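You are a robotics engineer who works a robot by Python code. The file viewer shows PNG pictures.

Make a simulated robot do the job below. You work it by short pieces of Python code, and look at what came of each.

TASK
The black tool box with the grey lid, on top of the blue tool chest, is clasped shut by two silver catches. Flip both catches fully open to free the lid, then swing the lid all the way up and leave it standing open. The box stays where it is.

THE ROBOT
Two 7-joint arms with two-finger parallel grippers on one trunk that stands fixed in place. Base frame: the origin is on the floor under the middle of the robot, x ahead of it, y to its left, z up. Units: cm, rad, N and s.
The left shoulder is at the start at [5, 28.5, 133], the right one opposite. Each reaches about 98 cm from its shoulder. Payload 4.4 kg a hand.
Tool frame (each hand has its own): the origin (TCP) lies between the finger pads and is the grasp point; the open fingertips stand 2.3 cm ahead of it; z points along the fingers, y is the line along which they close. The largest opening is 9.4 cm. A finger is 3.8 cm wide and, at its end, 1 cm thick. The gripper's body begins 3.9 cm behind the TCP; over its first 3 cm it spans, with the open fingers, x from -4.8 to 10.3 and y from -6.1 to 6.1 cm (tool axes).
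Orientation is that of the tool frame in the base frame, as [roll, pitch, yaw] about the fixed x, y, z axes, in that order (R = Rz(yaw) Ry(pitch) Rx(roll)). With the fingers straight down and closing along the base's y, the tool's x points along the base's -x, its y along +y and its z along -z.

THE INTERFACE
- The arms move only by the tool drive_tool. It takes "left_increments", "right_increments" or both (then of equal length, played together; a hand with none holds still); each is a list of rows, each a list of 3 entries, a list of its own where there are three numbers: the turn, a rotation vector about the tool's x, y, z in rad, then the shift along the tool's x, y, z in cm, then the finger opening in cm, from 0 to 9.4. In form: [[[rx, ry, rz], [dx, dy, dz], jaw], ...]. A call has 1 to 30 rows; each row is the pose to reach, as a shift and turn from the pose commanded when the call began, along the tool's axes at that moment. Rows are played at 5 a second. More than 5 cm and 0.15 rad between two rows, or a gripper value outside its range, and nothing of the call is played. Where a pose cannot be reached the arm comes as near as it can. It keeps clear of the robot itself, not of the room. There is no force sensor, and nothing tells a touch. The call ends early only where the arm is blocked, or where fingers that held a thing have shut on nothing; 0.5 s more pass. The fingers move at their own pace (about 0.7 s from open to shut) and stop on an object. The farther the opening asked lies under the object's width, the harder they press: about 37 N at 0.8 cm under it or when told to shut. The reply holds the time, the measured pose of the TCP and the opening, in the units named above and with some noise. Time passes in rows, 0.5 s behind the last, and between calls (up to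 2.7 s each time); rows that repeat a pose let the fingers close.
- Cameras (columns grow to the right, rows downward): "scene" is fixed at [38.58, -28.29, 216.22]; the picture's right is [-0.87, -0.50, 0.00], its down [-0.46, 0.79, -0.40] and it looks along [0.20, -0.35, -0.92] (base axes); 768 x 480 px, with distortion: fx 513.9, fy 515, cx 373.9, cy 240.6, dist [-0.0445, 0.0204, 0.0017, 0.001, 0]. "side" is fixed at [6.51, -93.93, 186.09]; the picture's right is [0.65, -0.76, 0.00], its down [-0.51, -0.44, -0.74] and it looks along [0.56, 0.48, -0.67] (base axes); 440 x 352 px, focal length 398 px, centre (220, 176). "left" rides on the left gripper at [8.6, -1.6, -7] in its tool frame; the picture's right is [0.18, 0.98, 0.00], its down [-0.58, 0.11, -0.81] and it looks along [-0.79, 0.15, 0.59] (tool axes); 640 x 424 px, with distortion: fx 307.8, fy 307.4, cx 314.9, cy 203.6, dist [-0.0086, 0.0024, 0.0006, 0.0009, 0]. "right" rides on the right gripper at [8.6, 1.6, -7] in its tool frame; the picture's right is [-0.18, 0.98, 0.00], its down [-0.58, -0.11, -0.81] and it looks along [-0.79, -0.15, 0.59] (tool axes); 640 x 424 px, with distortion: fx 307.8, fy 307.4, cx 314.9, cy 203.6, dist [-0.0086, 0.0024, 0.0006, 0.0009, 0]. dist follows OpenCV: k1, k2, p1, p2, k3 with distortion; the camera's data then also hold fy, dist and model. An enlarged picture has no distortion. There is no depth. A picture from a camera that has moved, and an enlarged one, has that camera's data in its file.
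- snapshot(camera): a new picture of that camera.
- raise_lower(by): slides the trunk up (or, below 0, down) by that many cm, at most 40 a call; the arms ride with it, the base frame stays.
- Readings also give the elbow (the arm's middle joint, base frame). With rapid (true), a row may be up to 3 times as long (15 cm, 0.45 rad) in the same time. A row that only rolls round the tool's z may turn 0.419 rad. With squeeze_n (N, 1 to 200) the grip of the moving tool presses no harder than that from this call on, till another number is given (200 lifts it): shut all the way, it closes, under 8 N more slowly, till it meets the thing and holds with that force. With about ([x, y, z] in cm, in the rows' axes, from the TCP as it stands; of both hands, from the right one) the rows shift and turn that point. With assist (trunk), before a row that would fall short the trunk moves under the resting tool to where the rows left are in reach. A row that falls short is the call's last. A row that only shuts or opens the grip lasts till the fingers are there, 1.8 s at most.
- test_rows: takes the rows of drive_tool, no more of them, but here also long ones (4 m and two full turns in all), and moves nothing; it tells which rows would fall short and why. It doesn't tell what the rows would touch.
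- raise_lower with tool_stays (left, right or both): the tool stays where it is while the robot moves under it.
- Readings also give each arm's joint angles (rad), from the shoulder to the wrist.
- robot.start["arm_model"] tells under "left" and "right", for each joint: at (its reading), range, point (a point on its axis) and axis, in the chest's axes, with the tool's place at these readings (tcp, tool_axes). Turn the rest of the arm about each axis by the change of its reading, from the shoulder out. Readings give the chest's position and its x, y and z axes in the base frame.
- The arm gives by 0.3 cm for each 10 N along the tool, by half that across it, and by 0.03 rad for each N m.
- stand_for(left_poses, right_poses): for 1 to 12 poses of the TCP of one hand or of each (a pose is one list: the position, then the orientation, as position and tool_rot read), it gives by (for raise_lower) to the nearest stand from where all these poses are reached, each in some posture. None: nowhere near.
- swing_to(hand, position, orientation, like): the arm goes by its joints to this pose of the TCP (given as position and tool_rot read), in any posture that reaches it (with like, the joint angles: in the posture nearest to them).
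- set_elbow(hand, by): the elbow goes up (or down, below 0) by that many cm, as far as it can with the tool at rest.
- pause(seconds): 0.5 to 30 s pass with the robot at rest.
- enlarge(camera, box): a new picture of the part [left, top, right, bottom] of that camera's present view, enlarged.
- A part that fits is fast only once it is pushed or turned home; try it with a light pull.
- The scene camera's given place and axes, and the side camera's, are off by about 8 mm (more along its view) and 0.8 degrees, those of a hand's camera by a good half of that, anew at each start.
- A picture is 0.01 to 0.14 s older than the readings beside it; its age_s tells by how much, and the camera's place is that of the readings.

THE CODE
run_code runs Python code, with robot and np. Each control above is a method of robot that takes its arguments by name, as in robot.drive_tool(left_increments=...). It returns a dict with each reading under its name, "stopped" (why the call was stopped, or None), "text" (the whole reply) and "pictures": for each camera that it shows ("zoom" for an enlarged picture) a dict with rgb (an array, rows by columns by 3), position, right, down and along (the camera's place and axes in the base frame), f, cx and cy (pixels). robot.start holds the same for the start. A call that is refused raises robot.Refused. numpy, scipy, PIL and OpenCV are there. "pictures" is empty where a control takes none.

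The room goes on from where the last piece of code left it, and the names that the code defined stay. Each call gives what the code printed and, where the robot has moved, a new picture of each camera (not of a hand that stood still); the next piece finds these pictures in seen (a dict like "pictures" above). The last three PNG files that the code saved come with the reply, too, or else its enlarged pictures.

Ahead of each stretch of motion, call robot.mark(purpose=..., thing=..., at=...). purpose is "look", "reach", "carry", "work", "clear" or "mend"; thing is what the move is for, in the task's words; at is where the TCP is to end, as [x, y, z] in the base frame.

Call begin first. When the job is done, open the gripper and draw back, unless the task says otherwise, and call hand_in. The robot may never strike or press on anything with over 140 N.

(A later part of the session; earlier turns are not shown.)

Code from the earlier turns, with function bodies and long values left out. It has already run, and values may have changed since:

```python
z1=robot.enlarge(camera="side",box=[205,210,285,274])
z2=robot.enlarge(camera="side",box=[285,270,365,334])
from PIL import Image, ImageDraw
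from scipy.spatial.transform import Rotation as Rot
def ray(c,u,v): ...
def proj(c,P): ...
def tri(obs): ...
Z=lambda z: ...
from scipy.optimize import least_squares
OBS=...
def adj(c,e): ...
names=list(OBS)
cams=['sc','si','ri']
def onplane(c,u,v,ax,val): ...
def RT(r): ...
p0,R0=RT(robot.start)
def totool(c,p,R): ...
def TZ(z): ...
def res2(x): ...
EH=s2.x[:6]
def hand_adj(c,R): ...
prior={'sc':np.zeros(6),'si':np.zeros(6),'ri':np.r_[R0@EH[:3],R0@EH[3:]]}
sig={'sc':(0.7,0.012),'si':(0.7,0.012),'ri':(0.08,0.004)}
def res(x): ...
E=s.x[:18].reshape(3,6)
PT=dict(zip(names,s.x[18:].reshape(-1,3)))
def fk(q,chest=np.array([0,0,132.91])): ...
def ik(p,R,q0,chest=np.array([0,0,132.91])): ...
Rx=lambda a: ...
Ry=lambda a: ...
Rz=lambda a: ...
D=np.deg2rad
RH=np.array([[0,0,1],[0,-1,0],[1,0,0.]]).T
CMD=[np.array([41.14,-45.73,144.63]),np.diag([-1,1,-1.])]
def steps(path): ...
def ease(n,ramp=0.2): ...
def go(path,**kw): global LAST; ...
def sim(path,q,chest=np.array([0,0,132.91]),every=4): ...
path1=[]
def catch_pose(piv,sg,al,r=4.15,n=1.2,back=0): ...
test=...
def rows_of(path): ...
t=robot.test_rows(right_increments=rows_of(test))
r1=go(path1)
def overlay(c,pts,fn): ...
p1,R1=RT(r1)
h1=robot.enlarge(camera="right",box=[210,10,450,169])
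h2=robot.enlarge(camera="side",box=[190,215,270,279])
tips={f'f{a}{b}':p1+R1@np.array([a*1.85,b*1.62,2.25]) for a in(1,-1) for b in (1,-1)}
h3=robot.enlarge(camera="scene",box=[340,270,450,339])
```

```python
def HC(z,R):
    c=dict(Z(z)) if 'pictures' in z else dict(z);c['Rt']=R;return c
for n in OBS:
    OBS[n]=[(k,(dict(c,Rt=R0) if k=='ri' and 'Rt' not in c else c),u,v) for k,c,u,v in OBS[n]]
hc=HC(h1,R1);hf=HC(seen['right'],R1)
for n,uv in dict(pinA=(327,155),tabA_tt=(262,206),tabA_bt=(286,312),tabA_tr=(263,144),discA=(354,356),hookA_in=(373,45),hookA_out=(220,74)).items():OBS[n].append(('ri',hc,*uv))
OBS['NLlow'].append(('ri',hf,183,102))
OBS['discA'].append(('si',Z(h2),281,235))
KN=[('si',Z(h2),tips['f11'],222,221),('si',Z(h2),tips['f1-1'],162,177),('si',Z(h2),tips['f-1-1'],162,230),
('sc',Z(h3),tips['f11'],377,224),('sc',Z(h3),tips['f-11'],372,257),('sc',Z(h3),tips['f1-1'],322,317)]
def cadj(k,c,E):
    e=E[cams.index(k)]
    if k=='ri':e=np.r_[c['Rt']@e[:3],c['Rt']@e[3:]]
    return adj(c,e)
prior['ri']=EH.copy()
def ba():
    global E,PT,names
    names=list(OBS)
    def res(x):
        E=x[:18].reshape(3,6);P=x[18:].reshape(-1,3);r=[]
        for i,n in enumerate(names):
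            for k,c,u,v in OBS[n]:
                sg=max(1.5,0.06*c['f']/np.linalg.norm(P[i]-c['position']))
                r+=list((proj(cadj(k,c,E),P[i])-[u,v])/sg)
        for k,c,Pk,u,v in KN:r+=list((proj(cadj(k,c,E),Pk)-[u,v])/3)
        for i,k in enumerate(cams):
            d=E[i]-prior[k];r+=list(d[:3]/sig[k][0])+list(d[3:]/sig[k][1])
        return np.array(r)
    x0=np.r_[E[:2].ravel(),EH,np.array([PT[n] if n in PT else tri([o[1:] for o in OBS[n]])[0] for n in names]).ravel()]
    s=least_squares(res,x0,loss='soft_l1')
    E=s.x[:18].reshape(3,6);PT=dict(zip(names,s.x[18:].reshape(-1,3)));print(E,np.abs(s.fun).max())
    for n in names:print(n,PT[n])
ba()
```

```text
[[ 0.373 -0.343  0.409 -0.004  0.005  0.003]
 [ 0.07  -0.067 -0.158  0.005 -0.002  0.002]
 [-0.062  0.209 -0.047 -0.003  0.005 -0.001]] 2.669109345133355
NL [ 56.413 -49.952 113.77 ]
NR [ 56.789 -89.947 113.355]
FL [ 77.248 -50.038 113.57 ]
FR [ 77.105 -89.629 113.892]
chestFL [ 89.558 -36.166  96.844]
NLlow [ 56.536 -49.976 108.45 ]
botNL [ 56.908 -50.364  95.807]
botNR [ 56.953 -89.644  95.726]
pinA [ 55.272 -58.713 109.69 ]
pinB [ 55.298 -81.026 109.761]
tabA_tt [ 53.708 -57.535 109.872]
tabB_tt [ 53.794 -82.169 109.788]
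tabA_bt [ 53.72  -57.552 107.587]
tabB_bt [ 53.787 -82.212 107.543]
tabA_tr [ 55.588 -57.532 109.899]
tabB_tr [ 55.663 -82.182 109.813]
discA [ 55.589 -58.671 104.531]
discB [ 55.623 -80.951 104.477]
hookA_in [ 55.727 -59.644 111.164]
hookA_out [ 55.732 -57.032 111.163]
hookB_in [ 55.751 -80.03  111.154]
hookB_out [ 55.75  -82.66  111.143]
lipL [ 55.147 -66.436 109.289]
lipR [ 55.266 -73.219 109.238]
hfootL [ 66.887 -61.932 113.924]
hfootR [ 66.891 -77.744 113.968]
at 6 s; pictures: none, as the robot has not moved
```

```python
pivA=np.array([52.62,-58.71,104.47]);pivB=np.array([52.68,-81.0,104.42])
def cA(a,**k):return catch_pose(pivA,1,D(a),r=4.2,n=1.15,**k)
def cB(a,**k):return catch_pose(pivB,-1,D(a),r=4.2,n=1.15,**k)
gA=cA(0)[0];a=CMD[0].copy()
path=[(a+(gA-a)*s_,RH,3.2+(2.0-3.2)*s_) for s_ in ease(6,0.35)]+[(gA,RH,0)]
r2=go(path,squeeze_n=8)
```

```text
stopped None pos [ 52.62 -57.64 108.83] err [ 0.   -0.08  0.16] rot err [-0.001  0.001 -0.001] grip 0.49 q [0.11, 0.047, 0.773, 1.957, -2.059, 0.908, -0.923] elbow [11.02, -32.06, 91.73] chest [-0.01, -0.0, 132.96]
at 9 s; pictures: scene, right, side
```

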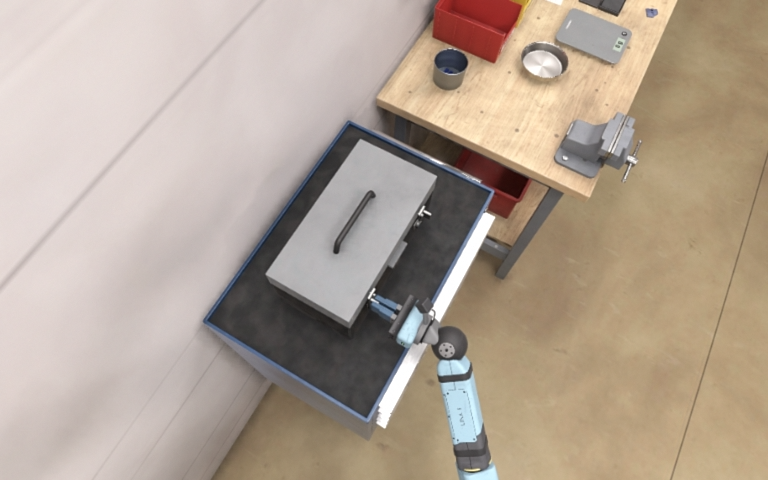

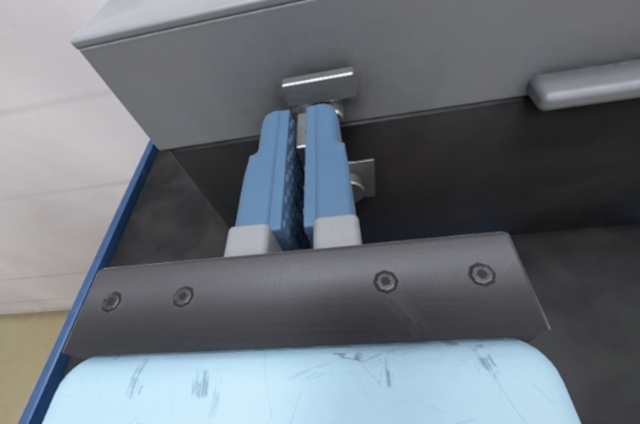

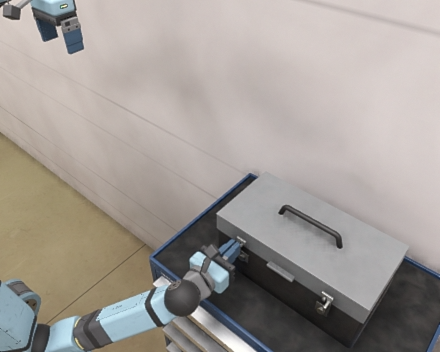

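```python
k0=robot.enlarge(camera="right",box=[200,50,440,209])
CMD[0]=CMD[0]+[0,0,0.1]
def cA(a,**k):return catch_pose(pivA,1,D(a),r=4.3,n=1.15,**k)
robot.mark(purpose="work",thing="left silver catch",at=cA(90)[0].round(1).tolist())
r3=go([(*cA(48*s_),0) for s_ in ease(10,0.25)])
k1=robot.enlarge(camera="right",box=[200,50,440,209])
k2=robot.enlarge(camera="side",box=[190,215,270,279])
```

```text
stopped None pos [ 52.64 -54.77 106.52] err [ 0.02  -0.025  0.027] rot err [-0.006 -0.001 -0.003] grip 0.47 q [-0.047, 0.136, 0.604, 1.969, -2.028, 0.674, -1.682] elbow [4.72, -35.27, 91.33] chest [-0.02, 0.01, 132.91]
at 11 s; pictures: scene, right, side, 030_zoom.png, 032_zoom.png, 033_zoom.png
```

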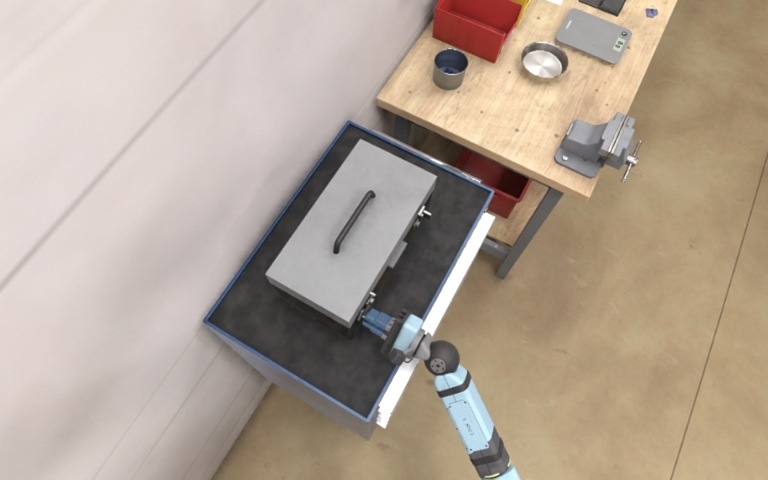

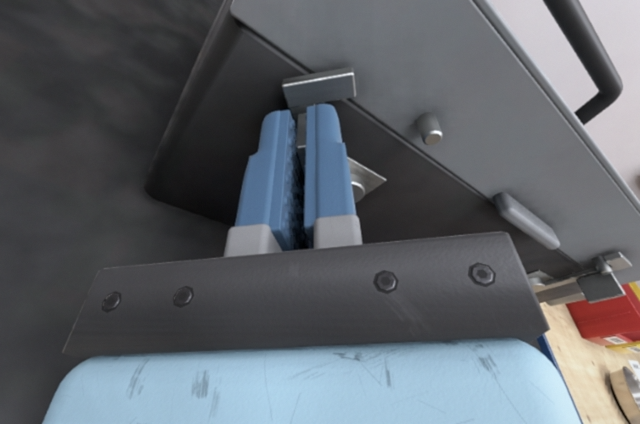

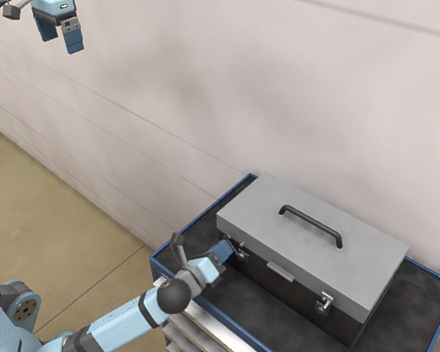

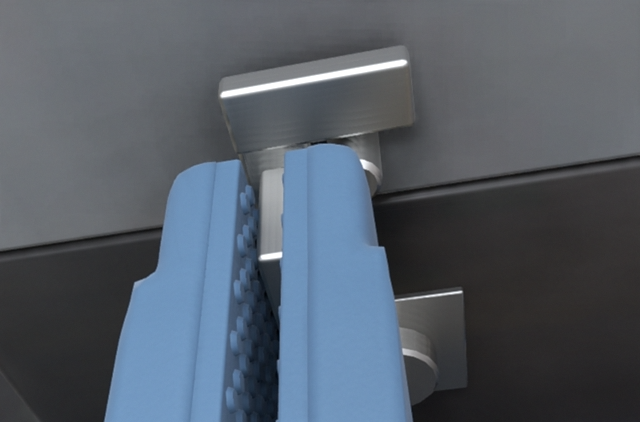

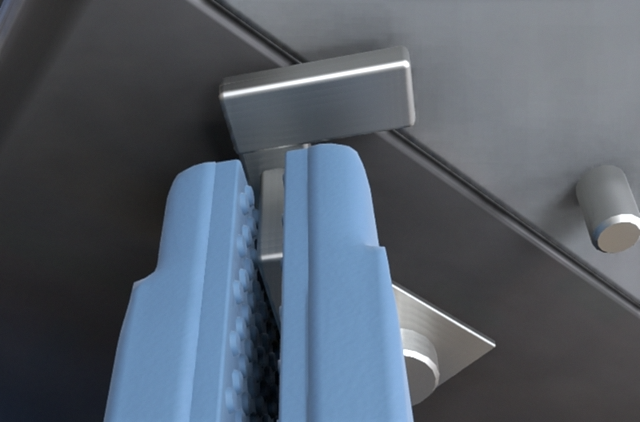

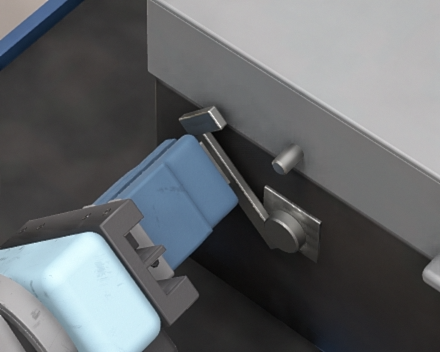

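```python
def turn_on(cf,sg,a0,targets):
    for a1 in targets:
        r=go([(*cf(a0+(a1-a0)*s_),0) for s_ in (1/3,2/3,1)]);a0=a1
        p,R=RT(r);lag=(p-CMD[0])@CMD[1][:,1]*sg
        print(a1,'lag',round(lag,2),'grip',r['right_grip_width'])
        if r['stopped'] or lag>0.17 or r['right_grip_width']>0.62:break
    return a0,r
angA,r4=turn_on(cA,1,48,[62,73,84,94])
k1=robot.enlarge(camera="right",box=[200,50,440,209])
k2=robot.enlarge(camera="side",box=[170,215,270,295])
```

```text
stopped None pos [ 52.6  -54.36 105.47] err [-0.02   0.013 -0.003] rot err [ 0.002  0.002 -0.001] grip 0.47 q [-0.096, 0.187, 0.552, 1.958, -2.012, 0.593, -1.89] elbow [2.69, -37.4, 91.92] chest [-0.02, 0.01, 132.91]
62 lag -0.01 grip 0.47
stopped None pos [ 52.6 -54.3 104.9] err [-0.02  -0.038  0.273] rot err [ 0.002 -0.006 -0.002] grip 0.58 q [-0.129, 0.229, 0.515, 1.946, -1.983, 0.527, -2.077] elbow [1.55, -38.82, 92.57] chest [-0.05, 0.02, 132.94]
73 lag 0.27 grip 0.58
at 14 s; pictures: scene, right, side, 037_zoom.png, 038_zoom.png
```

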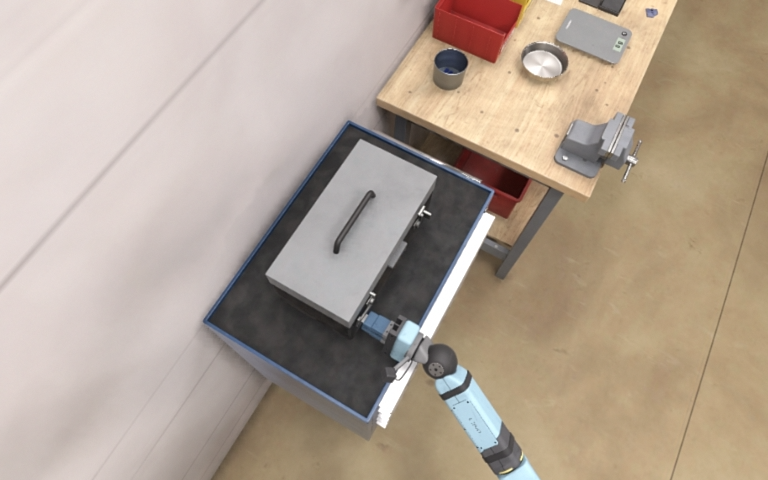

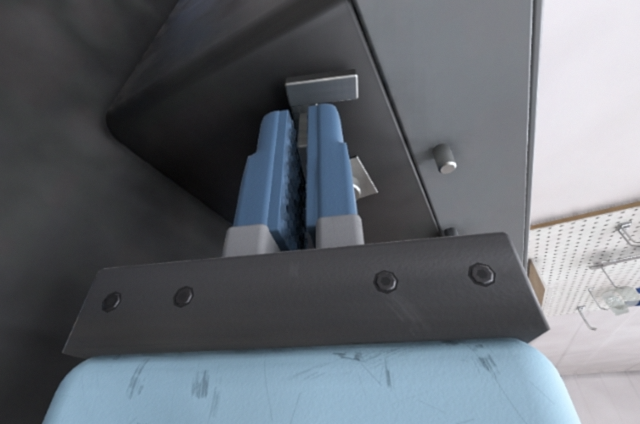

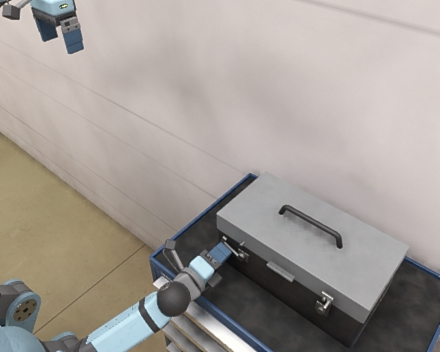

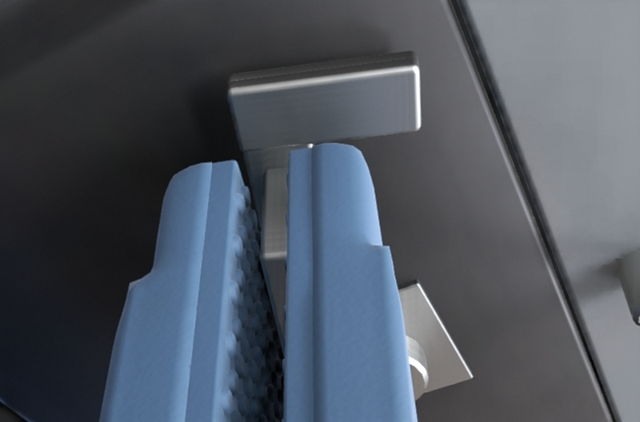

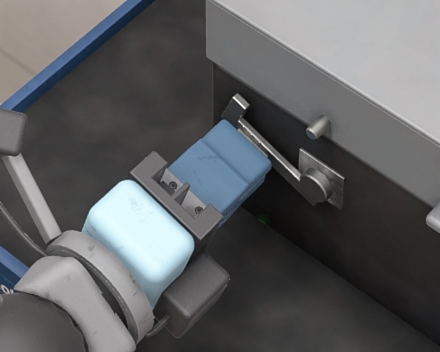

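```python
pa,Ra=CMD[0].copy(),CMD[1].copy()
backA=pa+[-2.6,0,0.2]
robot.mark(purpose="clear",thing="left silver catch",at=backA.round(1).tolist())
r5=go([(pa,Ra,2.8)]+[(pa+(backA-pa)*s_,Ra,2.8) for s_ in (0.25,0.65,1)])
def cB(a,**k):return catch_pose(pivB,-1,D(a),r=4.3,n=1.15,**k)
preB=cB(0,back=3.0)[0]
robot.mark(purpose="reach",thing="right silver catch",at=cB(0)[0].round(1).tolist())
path=[]
for s_ in ease(14,0.25):
    c_=(backA+preB)/2+[-2.5,0,0];p=(1-s_)**2*backA+2*s_*(1-s_)*c_+s_**2*preB
    path.append((p,Rx(-D(73)*(1-s_))@RH,2.8))
print(steps(path))
r6=go(path)
p6,R6=RT(r6)
h4=robot.enlarge(camera="right",box=[190,20,430,179])
overlay(cadj('ri',HC(h4,R6),E),PT,'o1.png')
h5=robot.enlarge(camera="side",box=[195,215,335,327])
overlay(adj(Z(h5),E[1]),PT,'o2.png')
h6=robot.enlarge(camera="right",box=[0,60,200,192])
overlay(cadj('ri',HC(h6,R6),E),PT,'o3.png')
```

```text
stopped None pos [ 49.86 -54.24 104.88] err [-0.16   0.022  0.053] rot err [-0.003  0.002 -0.002] grip 2.81 q [-0.19, 0.216, 0.546, 2.0, -1.955, 0.538, -2.086] elbow [-0.96, -38.26, 92.49] chest [-0.01, -0.0, 132.89]
(np.float64(2.6859531284922067), 0.12052206050933834)
stopped None pos [ 49.71 -82.34 108.63] err [ 0.03 -0.19 -0.09] rot err [0.001 0.004 0.001] grip 2.81 q [0.052, 0.585, 0.846, 1.391, -1.482, 0.881, -1.182] elbow [8.15, -52.84, 98.76] chest [-0.0, -0.0, 132.94]
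pinB 237.7 165.3
tabB_tt 301.4 206.5
tabB_bt 330.8 314.7
tabB_tr 304.3 138.8
discB 300.9 370.0
hookB_in 155.7 81.8
hookB_out 316.4 51.7
NLlow 69.5 40.4
botNL 76.6 134.7
pinA 144.9 96.1
pinB 403.9 266.0
tabA_tt 120.1 99.1
tabB_tt 407.8 291.3
tabA_bt 119.8 117.6
tabB_bt 402.5 309.1
tabA_tr 135.5 84.0
tabB_tr 421.9 271.9
discA 144.8 134.2
discB 392.4 302.4
hookA_in 159.0 86.6
hookA_out 132.1 69.0
hookB_in 397.7 241.8
hookB_out 432.6 264.6
lipL 226.1 155.0
lipR 305.0 206.1
chestFL 175.3 65.7
lipL 48.8 251.2
lipR 418.0 187.8
at 18 s; pictures: scene, right, side, o1.png, o2.png, o3.png
```

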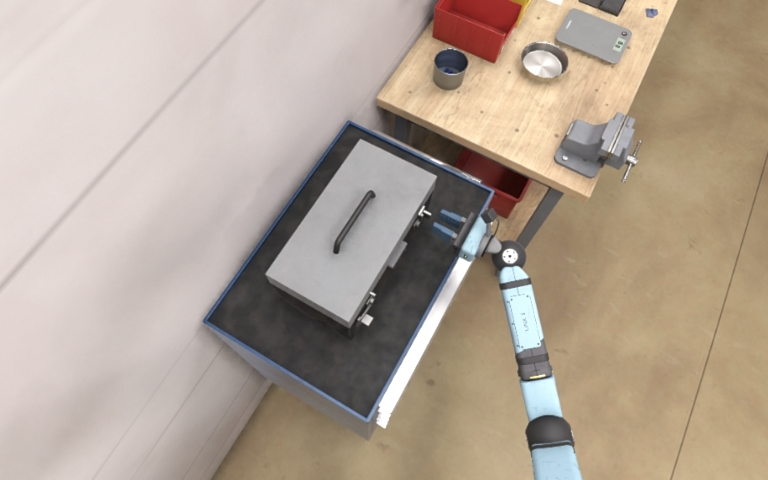

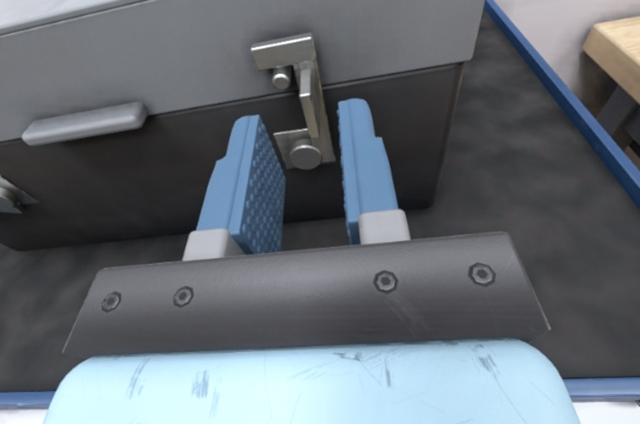

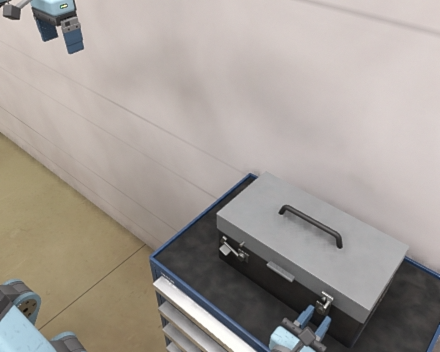

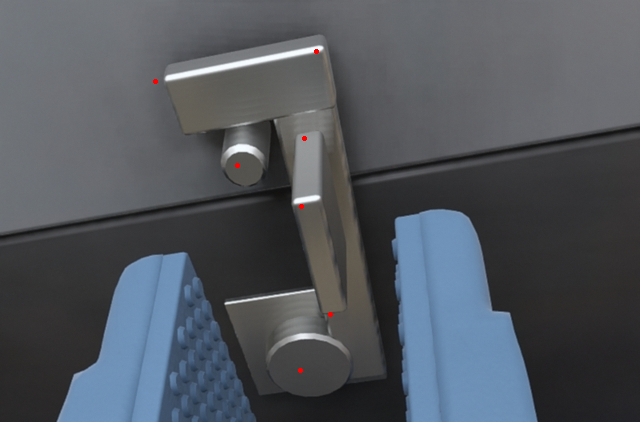

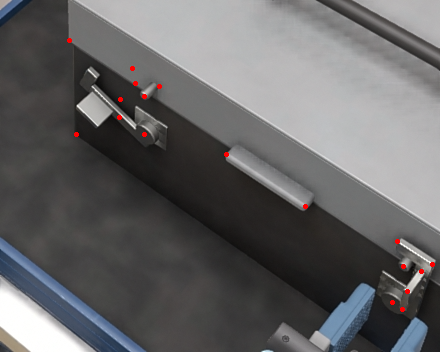

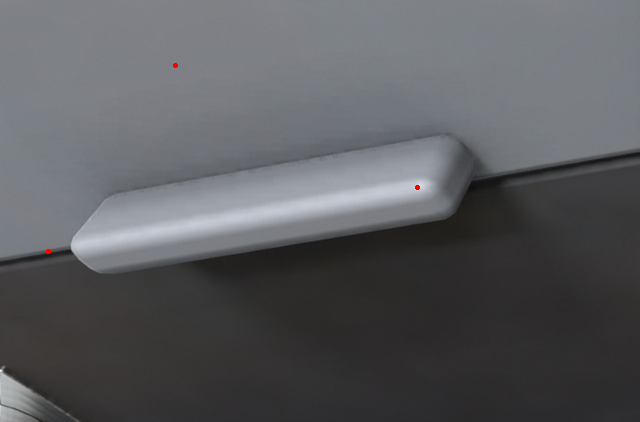

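```python
pivB=np.array([52.68,-80.99,104.55])
def cB(a,**k):return catch_pose(pivB,-1,D(a),r=4.2,n=1.15,**k)
gB=cB(0)[0];a=CMD[0].copy()
r7=go([(a+(gB-a)*s_,RH,2.8+(2.0-2.8)*s_) for s_ in ease(5,0.35)]+[(gB,RH,0)],squeeze_n=8)
k0=robot.enlarge(camera="right",box=[170,50,410,209])
if 0.3<r7['right_grip_width']<0.7 and not r7['stopped']:
    robot.mark(purpose="work",thing="right silver catch",at=cB(72)[0].round(1).tolist())
    r8=go([(*cB(72*s_),0) for s_ in ease(14,0.25)])
    k1=robot.enlarge(camera="right",box=[170,50,410,209])
    k2=robot.enlarge(camera="side",box=[290,275,370,339])
```

```text
stopped None pos [ 52.68 -82.18 108.73] err [ 0.   -0.04 -0.02] rot err [ 0.002  0.003 -0.002] grip 0.49 q [0.112, 0.6, 0.787, 1.34, -1.496, 0.85, -1.19] elbow [10.24, -53.44, 99.46] chest [-0.04, -0.02, 132.94]
stopped None pos [ 52.74 -85.27 104.77] err [0.06  0.07  0.016] rot err [-0.009  0.001 -0.003] grip 0.52 q [0.138, 0.642, 0.764, 1.159, -1.36, 0.864, -0.122] elbow [10.94, -54.59, 100.96] chest [-0.02, 0.02, 132.95]
at 24 s; pictures: scene, right, side, 047_zoom.png, 049_zoom.png, 050_zoom.png
```

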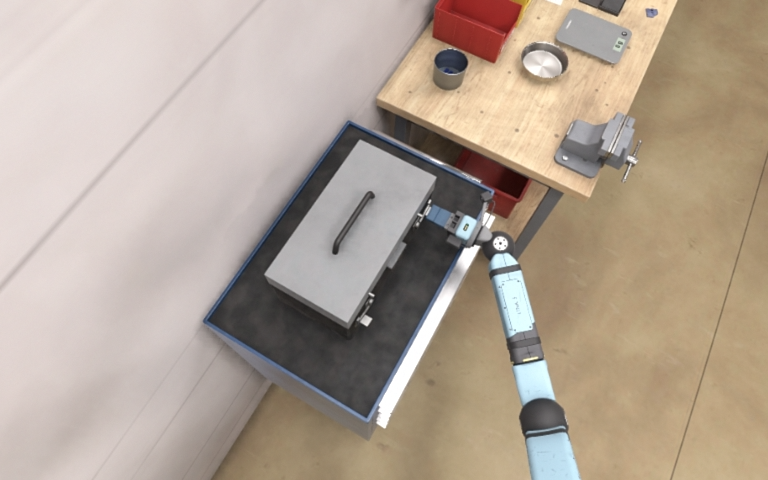

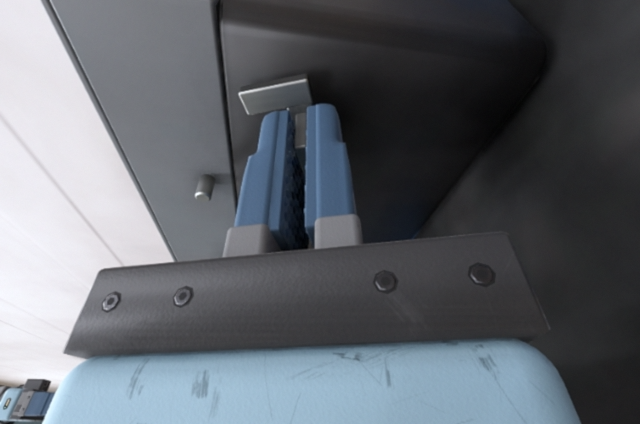

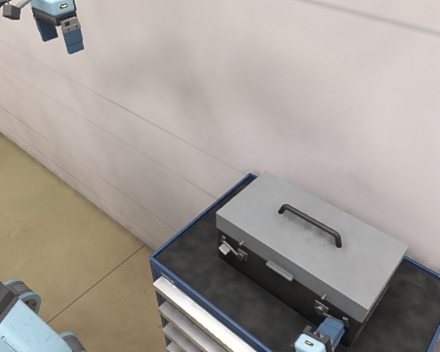

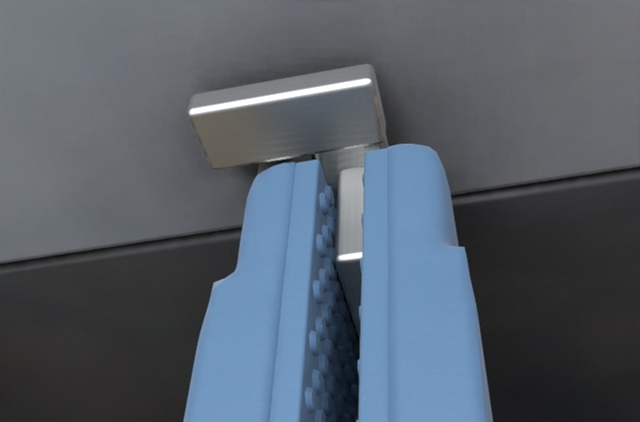

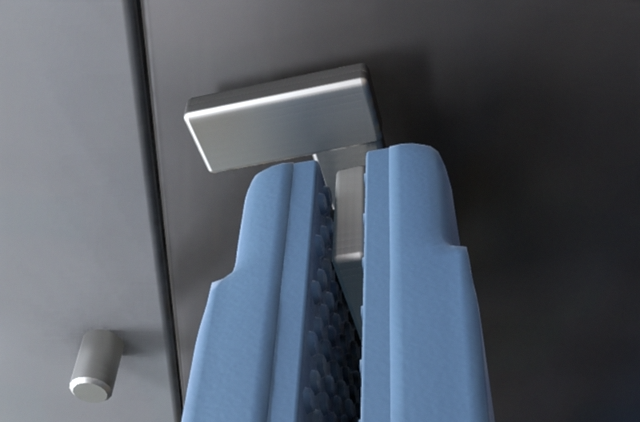

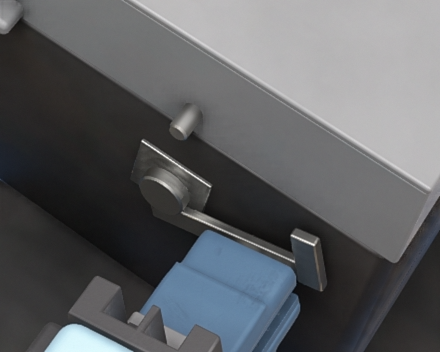

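```python
m1=robot.enlarge(camera="side",box=[205,210,285,274])
m2=robot.enlarge(camera="scene",box=[190,110,510,350])
overlay(adj(Z(m1),E[1]),PT,'o1.png');print()
overlay(adj(Z(m2),E[0]),{k:PT[k] for k in('NL','NR','FL','FR','chestFL','botNL')},'o2.png');print()
overlay(adj(Z(k2),E[1]),PT,'o3.png')
c=adj(Z(k2),E[1])
d=onplane(c,160,188,0,55.62);t=onplane(c,293,235,0,55.75);t2=onplane(c,303,286,0,55.75)
print(d,t,t2)
ang=lambda v:np.degrees(np.arctan2(-v[1],v[2]))
print('B',ang(t-d)-ang(PT['hookB_in']-PT['discB']))
```

```text
NL 63.5 21.2
NLlow 66.5 98.2
botNL 79.0 263.4
pinA 198.6 195.8
tabA_tt 155.1 200.9
tabA_bt 154.6 233.3
tabA_tr 182.1 174.5
discA 198.4 262.4
hookA_in 223.2 179.1
hookA_out 176.1 148.3
lipL 340.7 298.8
hfootL 419.9 15.8

NL 383.0 423.4
NR 556.8 133.5
FL 216.9 327.9
FR 406.0 59.9
chestFL 91.7 421.8
botNL 387.1 457.5

pinB 184.3 135.6
tabB_tt 191.1 179.8
tabB_bt 181.9 210.9
tabB_tr 215.8 146.0
discB 164.2 199.2
hookB_in 173.5 93.2
hookB_out 234.5 133.1
lipR 11.3 30.7
[ 55.62  -80.661 105.015] [ 55.75  -85.945 107.42 ] [ 55.75  -86.98  104.729]
B 73.37964370569468
at 24 s; pictures: o1.png, o2.png, o3.png
```

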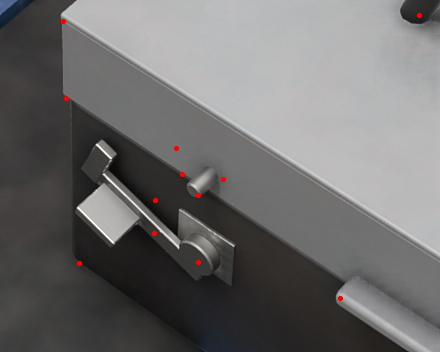

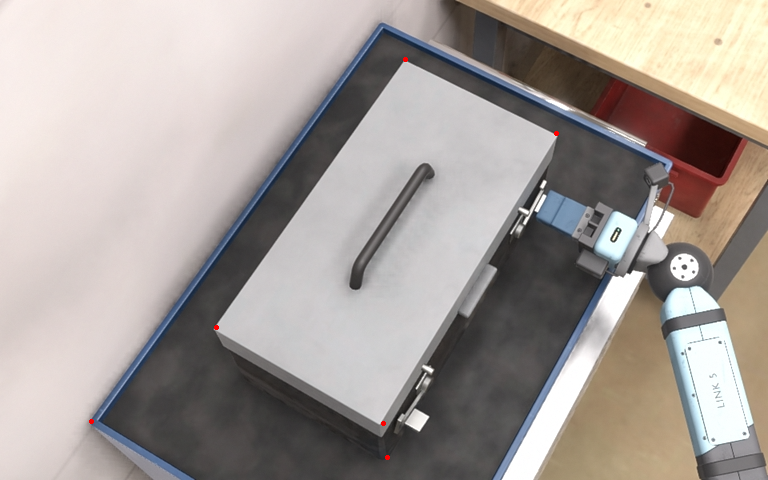

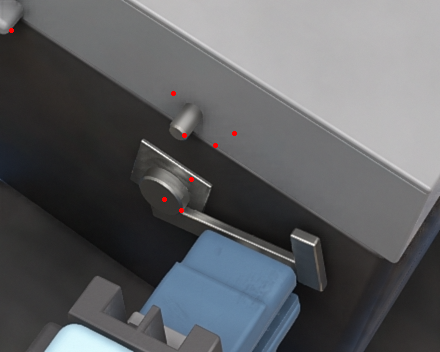

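```python
p8,R8=RT(r8)
kk=robot.enlarge(camera="right",box=[200,50,440,209])
def lineang(c,a,b):
    c=adj(totool(c,p8,R8),E[2]);v=onplane(c,*b,2,3.1)-onplane(c,*a,2,3.1);return np.degrees(np.arctan2(v[0],v[1]))
print('A0',lineang(Z(kk),(222,95),(405,63)),lineang(Z(kk),(0,252),(640,156)))
print('A1',lineang(Z(kk),(231,91),(415,68)),lineang(Z(kk),(455,0),(628,421)))
print('B0',lineang(Z(k1),(190,111),(370,81)),lineang(Z(k1),(0,264),(640,167)))
print('B1',lineang(Z(k1),(186,116),(362,81)),lineang(Z(k1),(175,421),(131,0)))
w1=robot.enlarge(camera="side",box=[340,230,440,310])
w2=robot.enlarge(camera="scene",box=[240,245,350,314])
```

```text
A0 0.04835821853111071 -0.07455701251800928
A1 -2.9675177644698505 -71.50892491764522
B0 -0.46727315491135885 0.02597433971934308
B1 1.4330183324878099 70.96462226717962
at 24 s; pictures: 054_zoom.png, 055_zoom.png, 056_zoom.png
```

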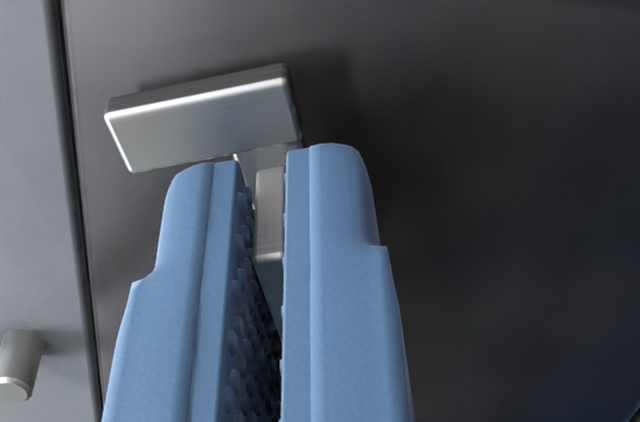

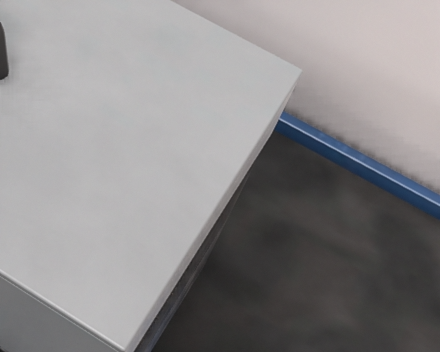

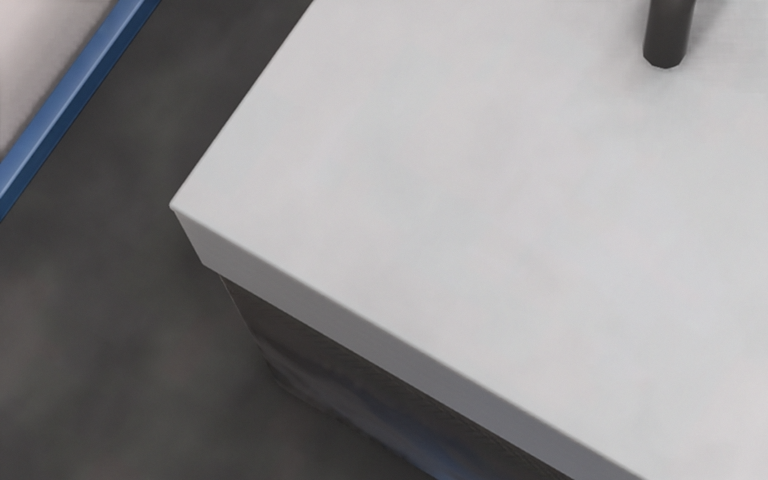

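```python
RL=Rx(D(90))@RH
hinge=np.array([77.6,-68.6,108.4])
def lid_pose(th,ph,a,b):
    tip=hinge+Ry(D(th))@np.array([-a,0,b]);R=Ry(D(ph))@RL
    return tip-2.3*R[:,2],R
pb,Rb=CMD[0].copy(),CMD[1].copy()
backB=pb+[-2.6,0,0.1];preL=np.array([51.0,-68.6,108.9])
pathL=[]
for s_ in ease(10,0.3):
    c_=(backB+preL)/2+[-2.0,0,0];p=(1-s_)**2*backB+2*s_*(1-s_)*c_+s_**2*preL
    pathL.append((p,Rx(D(72+18*s_))@RH,2.8))
arc=[(*lid_pose(t,t*0.55,21.0,0.5),2.4) for t in (0,15,30,45,60,75,90,100,105,110)]
t=robot.test_rows(right_increments=rows_of([pathL[0],pathL[-1]]+arc));print(t['text'])
sim([pathL[-1]]+arc,r8['right_joint angles'],every=1)
robot.mark(purpose="clear",thing="right silver catch",at=backB.round(1).tolist())
r9=go([(pb,Rb,2.8)]+[(pb+(backB-pb)*s_,Rb,2.8) for s_ in (0.25,0.65,1)])
robot.mark(purpose="reach",thing="grey lid (front lip)",at=[54.2,-68.6,108.9])
r10=go(pathL)
p10,R10=RT(r10)
n1=robot.enlarge(camera="right",box=[180,40,420,199])
n2=robot.enlarge(camera="side",box=[205,210,285,274])
n3=robot.enlarge(camera="side",box=[290,275,370,339])
```

```text
every row is in reach
0 [ 51.  -68.6 108.9] [-0.026  0.384  0.753  1.757 -1.735  0.755  0.631] 0.01 elbow [  5.46  -45.487  94.447]
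1 [ 54.3 -68.6 108.9] [ 0.042  0.4    0.701  1.696 -1.769  0.734  0.632] 0.0 elbow [  8.135 -46.056  94.83 ]
2 [ 55.169 -68.6   114.648] [ 0.094  0.502  0.675  1.771 -2.024  0.885  0.964] 0.0 elbow [  9.964 -49.791  96.991]
3 [ 57.458 -68.6   119.986] [ 0.202  0.629  0.594  1.767 -2.162  1.057  1.183] 0.0 elbow [ 13.303 -54.109 100.609]
4 [ 61.016 -68.6   124.566] [ 0.375  0.748  0.447  1.685 -2.229  1.215  1.315] 0.0 elbow [ 17.757 -57.687 105.46 ]
5 [ 65.604 -68.6   128.089] [ 0.621  0.804  0.252  1.531 -2.282  1.357  1.363] 0.0 elbow [ 23.327 -59.093 110.632]
6 [ 70.919 -68.6   130.33 ] [ 0.892  0.782  0.064  1.308 -2.361  1.469  1.341] 0.0 elbow [ 29.392 -58.185 115.822]
7 [ 76.606 -68.6   131.149] [ 1.151  0.711 -0.093  1.003 -2.463  1.518  1.275] 0.0 elbow [ 34.986 -55.774 121.726]
8 [ 80.42  -68.6   130.878] [ 1.334  0.645 -0.186  0.721 -2.538  1.494  1.208] 0.0 elbow [ 38.314 -53.441 126.89 ]
9 [ 82.291 -68.6   130.5  ] [ 1.449  0.601 -0.234  0.518 -2.582  1.449  1.16 ] 0.0 elbow [ 39.894 -51.851 130.613]
10 [ 84.12  -68.6   129.964] [ 1.668  0.524 -0.296  0.108 -2.644  1.302  1.062] 0.29 elbow [ 41.295 -49.016 138.374]
stopped None pos [ 50.12 -85.28 104.87] err [0.04  0.06  0.016] rot err [ 0.    -0.003 -0.003] grip 2.82 q [0.073, 0.632, 0.808, 1.211, -1.339, 0.878, -0.101] elbow [8.84, -54.5, 99.89] chest [-0.01, -0.0, 132.95]
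stopped None pos [ 51.15 -68.64 109.03] err [ 0.15 -0.04  0.13] rot err [ 0.002  0.002 -0.002] grip 2.82 q [-0.129, 0.492, 0.67, 1.756, -1.644, 0.604, 0.663] elbow [1.92, -49.08, 96.52] chest [-0.0, -0.01, 132.9]
at 28 s; pictures: scene, right, side, 060_zoom.png, 061_zoom.png, 062_zoom.png
```

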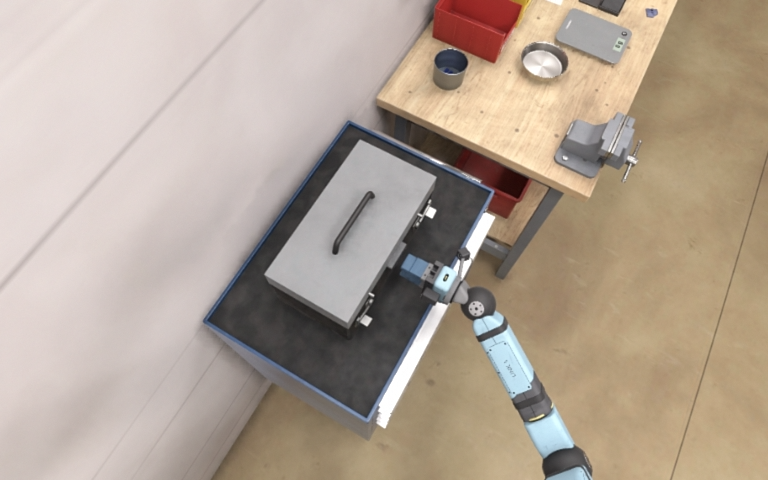

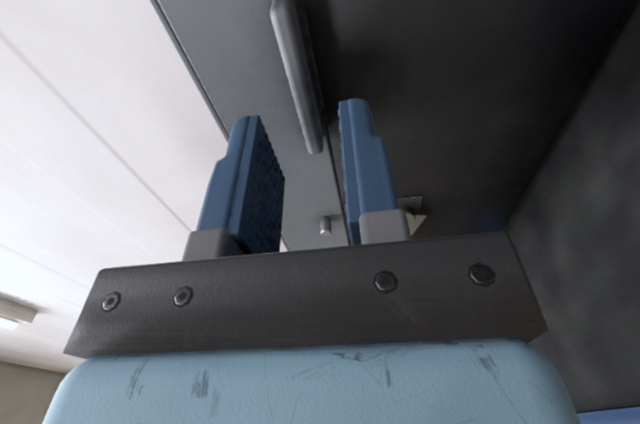

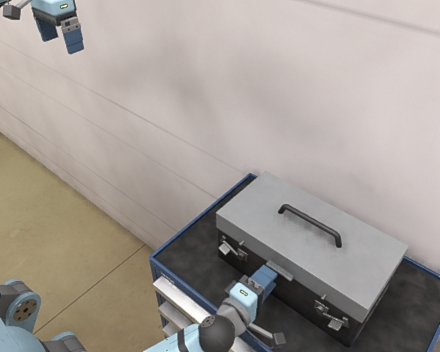

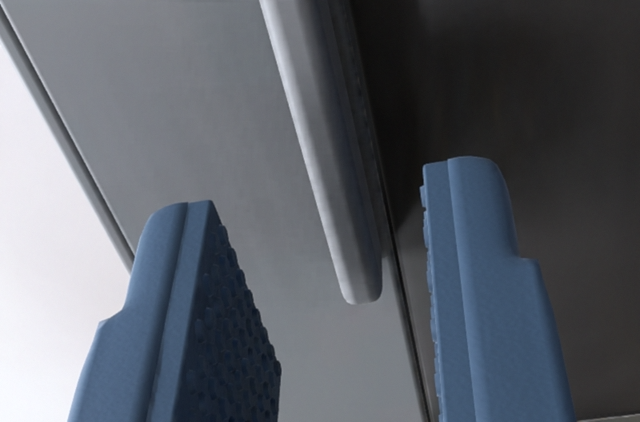

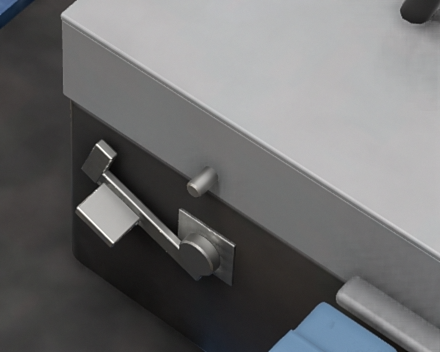

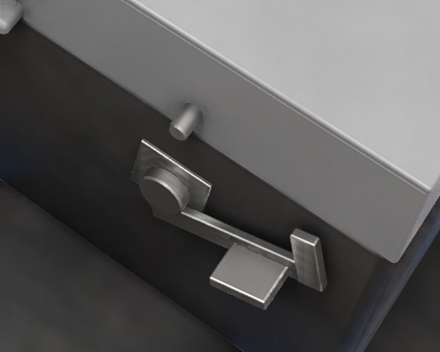

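```python
c=adj(Z(n2),E[1]);c0=adj(Z(z1),E[1])
print('pinA shift',onplane(c,195,189,2,109.7)-onplane(c0,199,195,2,109.7))
print('NL shift',onplane(c,62,15,2,113.7)-onplane(c0,65,20,2,113.7))
c=adj(Z(n3),E[1]);c0=adj(Z(z2),E[1])
print('pinB shift',onplane(c,179,131,2,109.7)-onplane(c0,212,162,2,109.7))
print('plate shift',onplane(c,143,140,2,105.8)-onplane(c0,176,173,2,105.8))
hc=cadj('ri',HC(seen['right'],R10),E)
print('pinA',tri([(hc,325,232),(adj(Z(n2),E[1]),195,189)]))
n4=robot.enlarge(camera="right",box=[140,0,420,185])
hc=cadj('ri',HC(n4,R10),E)
pts={f'{x},{y},{z}':np.array([x,y,z]) for x in(55.15,56.7) for y in(-66.1,-72.) for z in(108.45,109.45)}
overlay(hc,pts,'o1.png')
```

```text
pinA shift [0.145 0.338 0.   ]
NL shift [0.142 0.301 0.   ]
pinB shift [-0.005  0.238  0.   ]
plate shift [0.072 0.297 0.   ]
pinA (array([ 55.6  , -58.353, 109.591]), [0.08, 0.08])
55.15,-66.1,108.45 420.8 367.0
55.15,-66.1,109.45 377.4 372.8
55.15,-72.0,108.45 361.4 107.2
55.15,-72.0,109.45 300.8 118.8
56.7,-66.1,108.45 419.5 320.5
56.7,-66.1,109.45 378.6 326.3
56.7,-72.0,108.45 364.3 62.7
56.7,-72.0,109.45 308.3 73.9
at 28 s; pictures: o1.png
```

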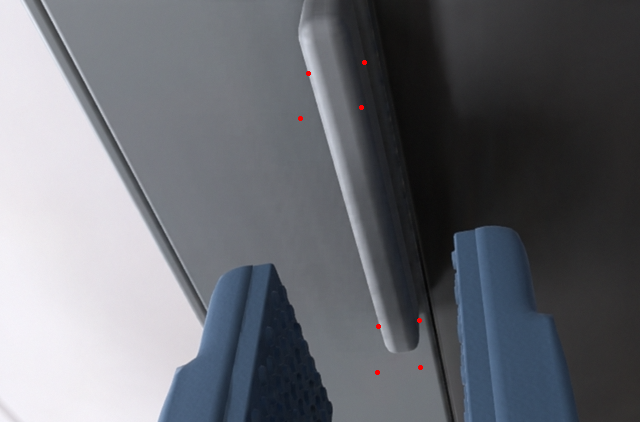

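```python
hinge=np.array([77.35,-68.6,108.25])
def lp(th,k=0.53,da=0,db=0):
    ph=k*th;R=Ry(D(ph))@RL
    c=hinge+Ry(D(th))@np.array([-(21.2+da),0,0.55+db])
    return c+(0.2+1.3*np.sin(D(th-ph))-2.3)*R[:,2],R
g=lp(0)[0];a=CMD[0].copy();print(g)
r11=go([(a+(g-a)*s_,RL,2.8-0.6*s_) for s_ in ease(5,0.35)])
robot.mark(purpose="work",thing="grey lid",at=lp(100)[0].round(1).tolist())
r12=go([(*lp(39*s_),2.2) for s_ in ease(14,0.25)])
p12,R12=RT(r12)
u1=robot.enlarge(camera="right",box=[160,20,440,205])
u2=robot.enlarge(camera="side",box=[200,120,440,312])
u3=robot.enlarge(camera="scene",box=[190,110,510,350])
```

```text
[ 54.05 -68.6  108.8 ]
stopped None pos [ 54.09 -68.66 108.9 ] err [ 0.04 -0.06  0.1 ] rot err [ 0.     0.    -0.002] grip 2.23 q [-0.063, 0.511, 0.613, 1.7, -1.67, 0.581, 0.667] elbow [4.5, -50.33, 96.85] chest [-0.01, -0.0, 132.9]
stopped None pos [ 59.52 -68.61 122.56] err [-0.118 -0.01  -0.056] rot err [ 0.005  0.001 -0.006] grip 2.23 q [0.175, 0.859, 0.431, 1.724, -2.115, 0.976, 1.393] elbow [11.51, -60.82, 106.94] chest [-0.06, -0.0, 132.9]
at 33 s; pictures: scene, right, side, 067_zoom.png, 068_zoom.png, 069_zoom.png
```

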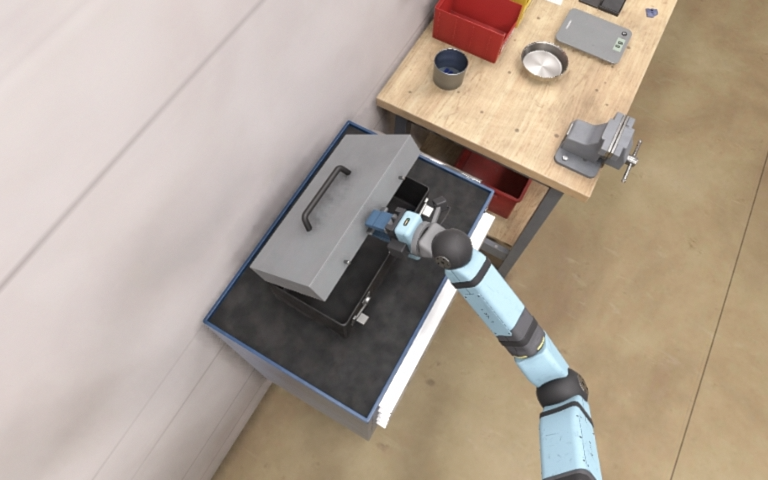

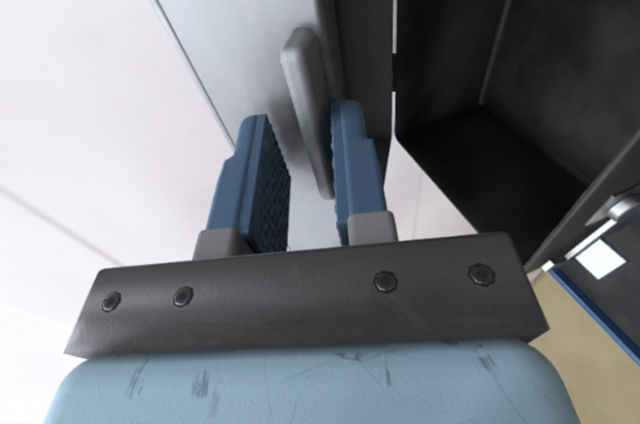

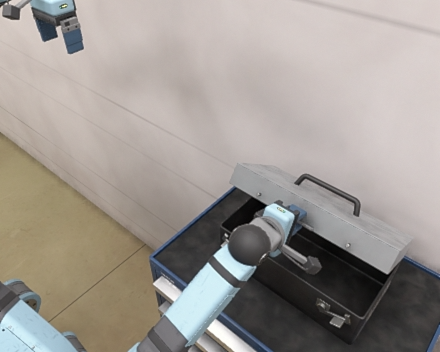

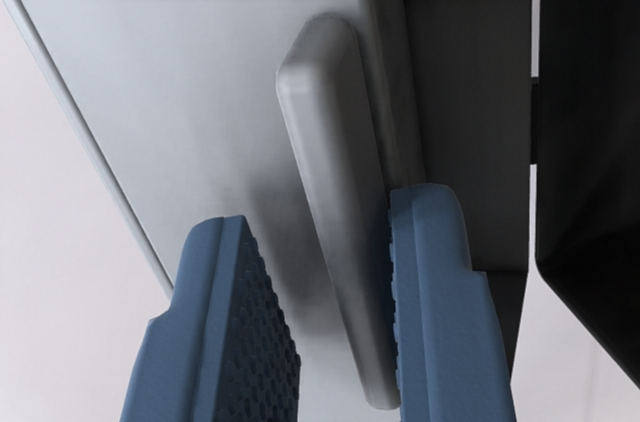

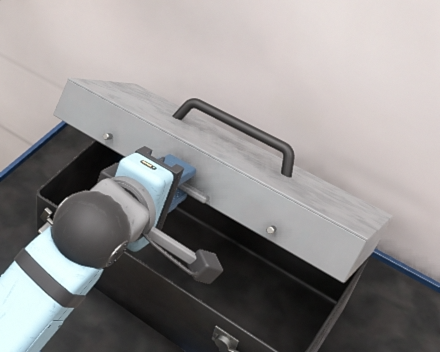

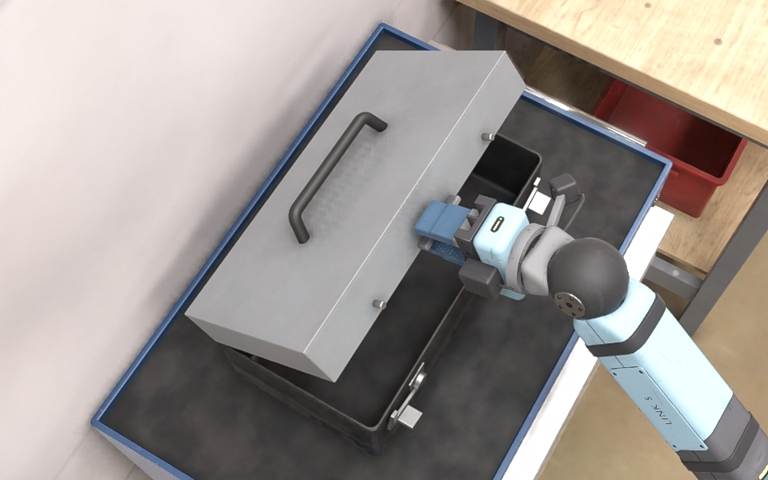

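```python
SH=np.array([0.12,0.3,0])
L0={k:PT[k]+SH for k in('NL','NR','FL','FR','NLlow','pinA','pinB')}
L0['NRlow']=np.array([56.8,-89.65,108.3])
cs,cd=adj(Z(u3),E[0]),adj(Z(u2),E[1])
ob=[(cs,'NL',304,353),(cs,'NR',505,51),(cs,'FL',185,314),(cs,'FR',377,51),(cs,'NLlow',334,381),(cs,'pinA',383,305),(cs,'pinB',492,137),
(cd,'NL',68,79),(cd,'NR',368,244),(cd,'FR',391,215),(cd,'NLlow',54,115),(cd,'pinA',107,135),(cd,'pinB',270,230)]
def lidpt(P,h,th):
    H=np.array([h[0],0,h[1]]);return H+Ry(D(th))@(P-H)
s3=least_squares(lambda x:np.concatenate([proj(c,lidpt(L0[n],x[:2],x[2]))-[u,v] for c,n,u,v in ob]),[77.4,108.3,37])
print(s3.x,np.round(s3.fun,1))
hc=cadj('ri',HC(u1,R12),E)
pts={f'{x},{y},{z}':lidpt(np.array([x,y,z]),s3.x[:2],s3.x[2]) for x in(55.3,56.75) for y in(-66.2,-73.1) for z in(108.5,109.35)}
overlay(hc,pts,'o1.png')
for k,v in pts.items():print(k,R12.T@(v-p12))
```

```text
[ 78.006 107.047  35.413] [ 0.3  0.8 -0.5  1.1  1.2  1.3 -2.   0.   1.   1.7  0.3  0.5 -1.3 -0.4
  0.2 -1.1  0.4 -2.   0.3 -0.9 -0.7 -0.3 -0.9  1.8  0.9 -0.7]
55.3,-66.2,109.35 360.5 418.5
55.3,-73.1,108.5 322.9 78.9
55.3,-73.1,109.35 257.1 82.6
56.75,-66.2,108.5 416.7 366.0
56.75,-66.2,109.35 377.2 363.1
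56.75,-73.1,108.5 353.5 18.3
56.75,-73.1,109.35 292.5 23.3
55.3,-66.2,108.5 [-2.409  0.821  1.175]
55.3,-66.2,109.35 [-2.416 -0.002  1.39 ]
55.3,-73.1,108.5 [4.491 0.773 1.202]
55.3,-73.1,109.35 [ 4.484 -0.049  1.418]
56.75,-66.2,108.5 [-2.412  1.188  2.577]
56.75,-66.2,109.35 [-2.419  0.365  2.793]
56.75,-73.1,108.5 [4.487 1.14  2.605]
56.75,-73.1,109.35 [4.481 0.318 2.82 ]
at 33 s; pictures: o1.png
```

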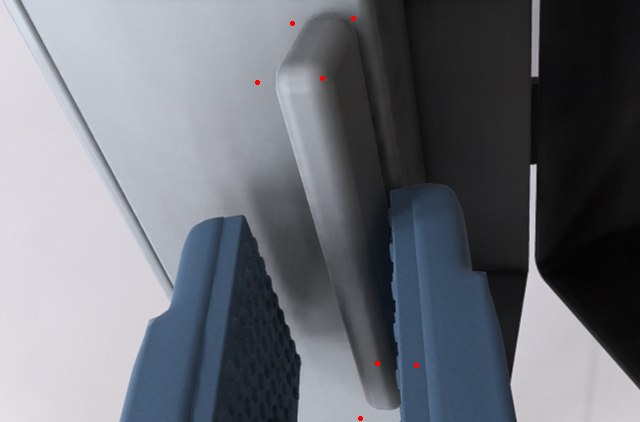

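```python
HG=np.array([77.95,107.2])
def lp(th,ph=None,da=0,db=0):
    if ph is None:ph=20.67+0.53*(th-37)
    R=Ry(D(ph))@RL
    c=lidpt(np.array([56.15-da,-68.6,108.75+db]),HG,th)
    return c+(0.2+1.3*np.sin(D(th-ph))-2.3)*R[:,2],R
off=CMD[0]-lp(37)[0];print(off)
path=[]
for s_ in ease(16,0.25):
    p,R=lp(37+45*s_);path.append((p+off*max(0,1-s_/0.4),R,2.2))
print(steps(path),robot.test_rows(right_increments=rows_of(path+[(*lp(t),2.2) for t in(90,95,100,105,108,111)]))['text'])
r13=go(path)
p13,R13=RT(r13)
u1=robot.enlarge(camera="right",box=[160,20,440,205])
u4=robot.enlarge(camera="side",box=[200,100,440,292])
u5=robot.enlarge(camera="scene",box=[190,110,510,350])
```

```text
[-0.211  0.     0.446]
(np.float64(1.4940830139975976), 0.03468841888338736) right hand would fall short: row 21, 22 (row 21: the arm is stretched; short by 0.8 cm and 0.017 rad; no clear posture reaches the last pose from here; with assist the robot looks for a place from which the rows are in reach)
stopped None pos [ 75.43 -68.6  129.98] err [-0.088  0.     0.059] rot err [ 0.001 -0.002 -0.003] grip 2.23 q [1.061, 0.845, -0.239, 1.115, -2.248, 1.361, 1.381] elbow [30.57, -59.54, 120.74] chest [-0.01, 0.01, 132.9]
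at 37 s; pictures: scene, right, side, 073_zoom.png, 074_zoom.png, 075_zoom.png
```

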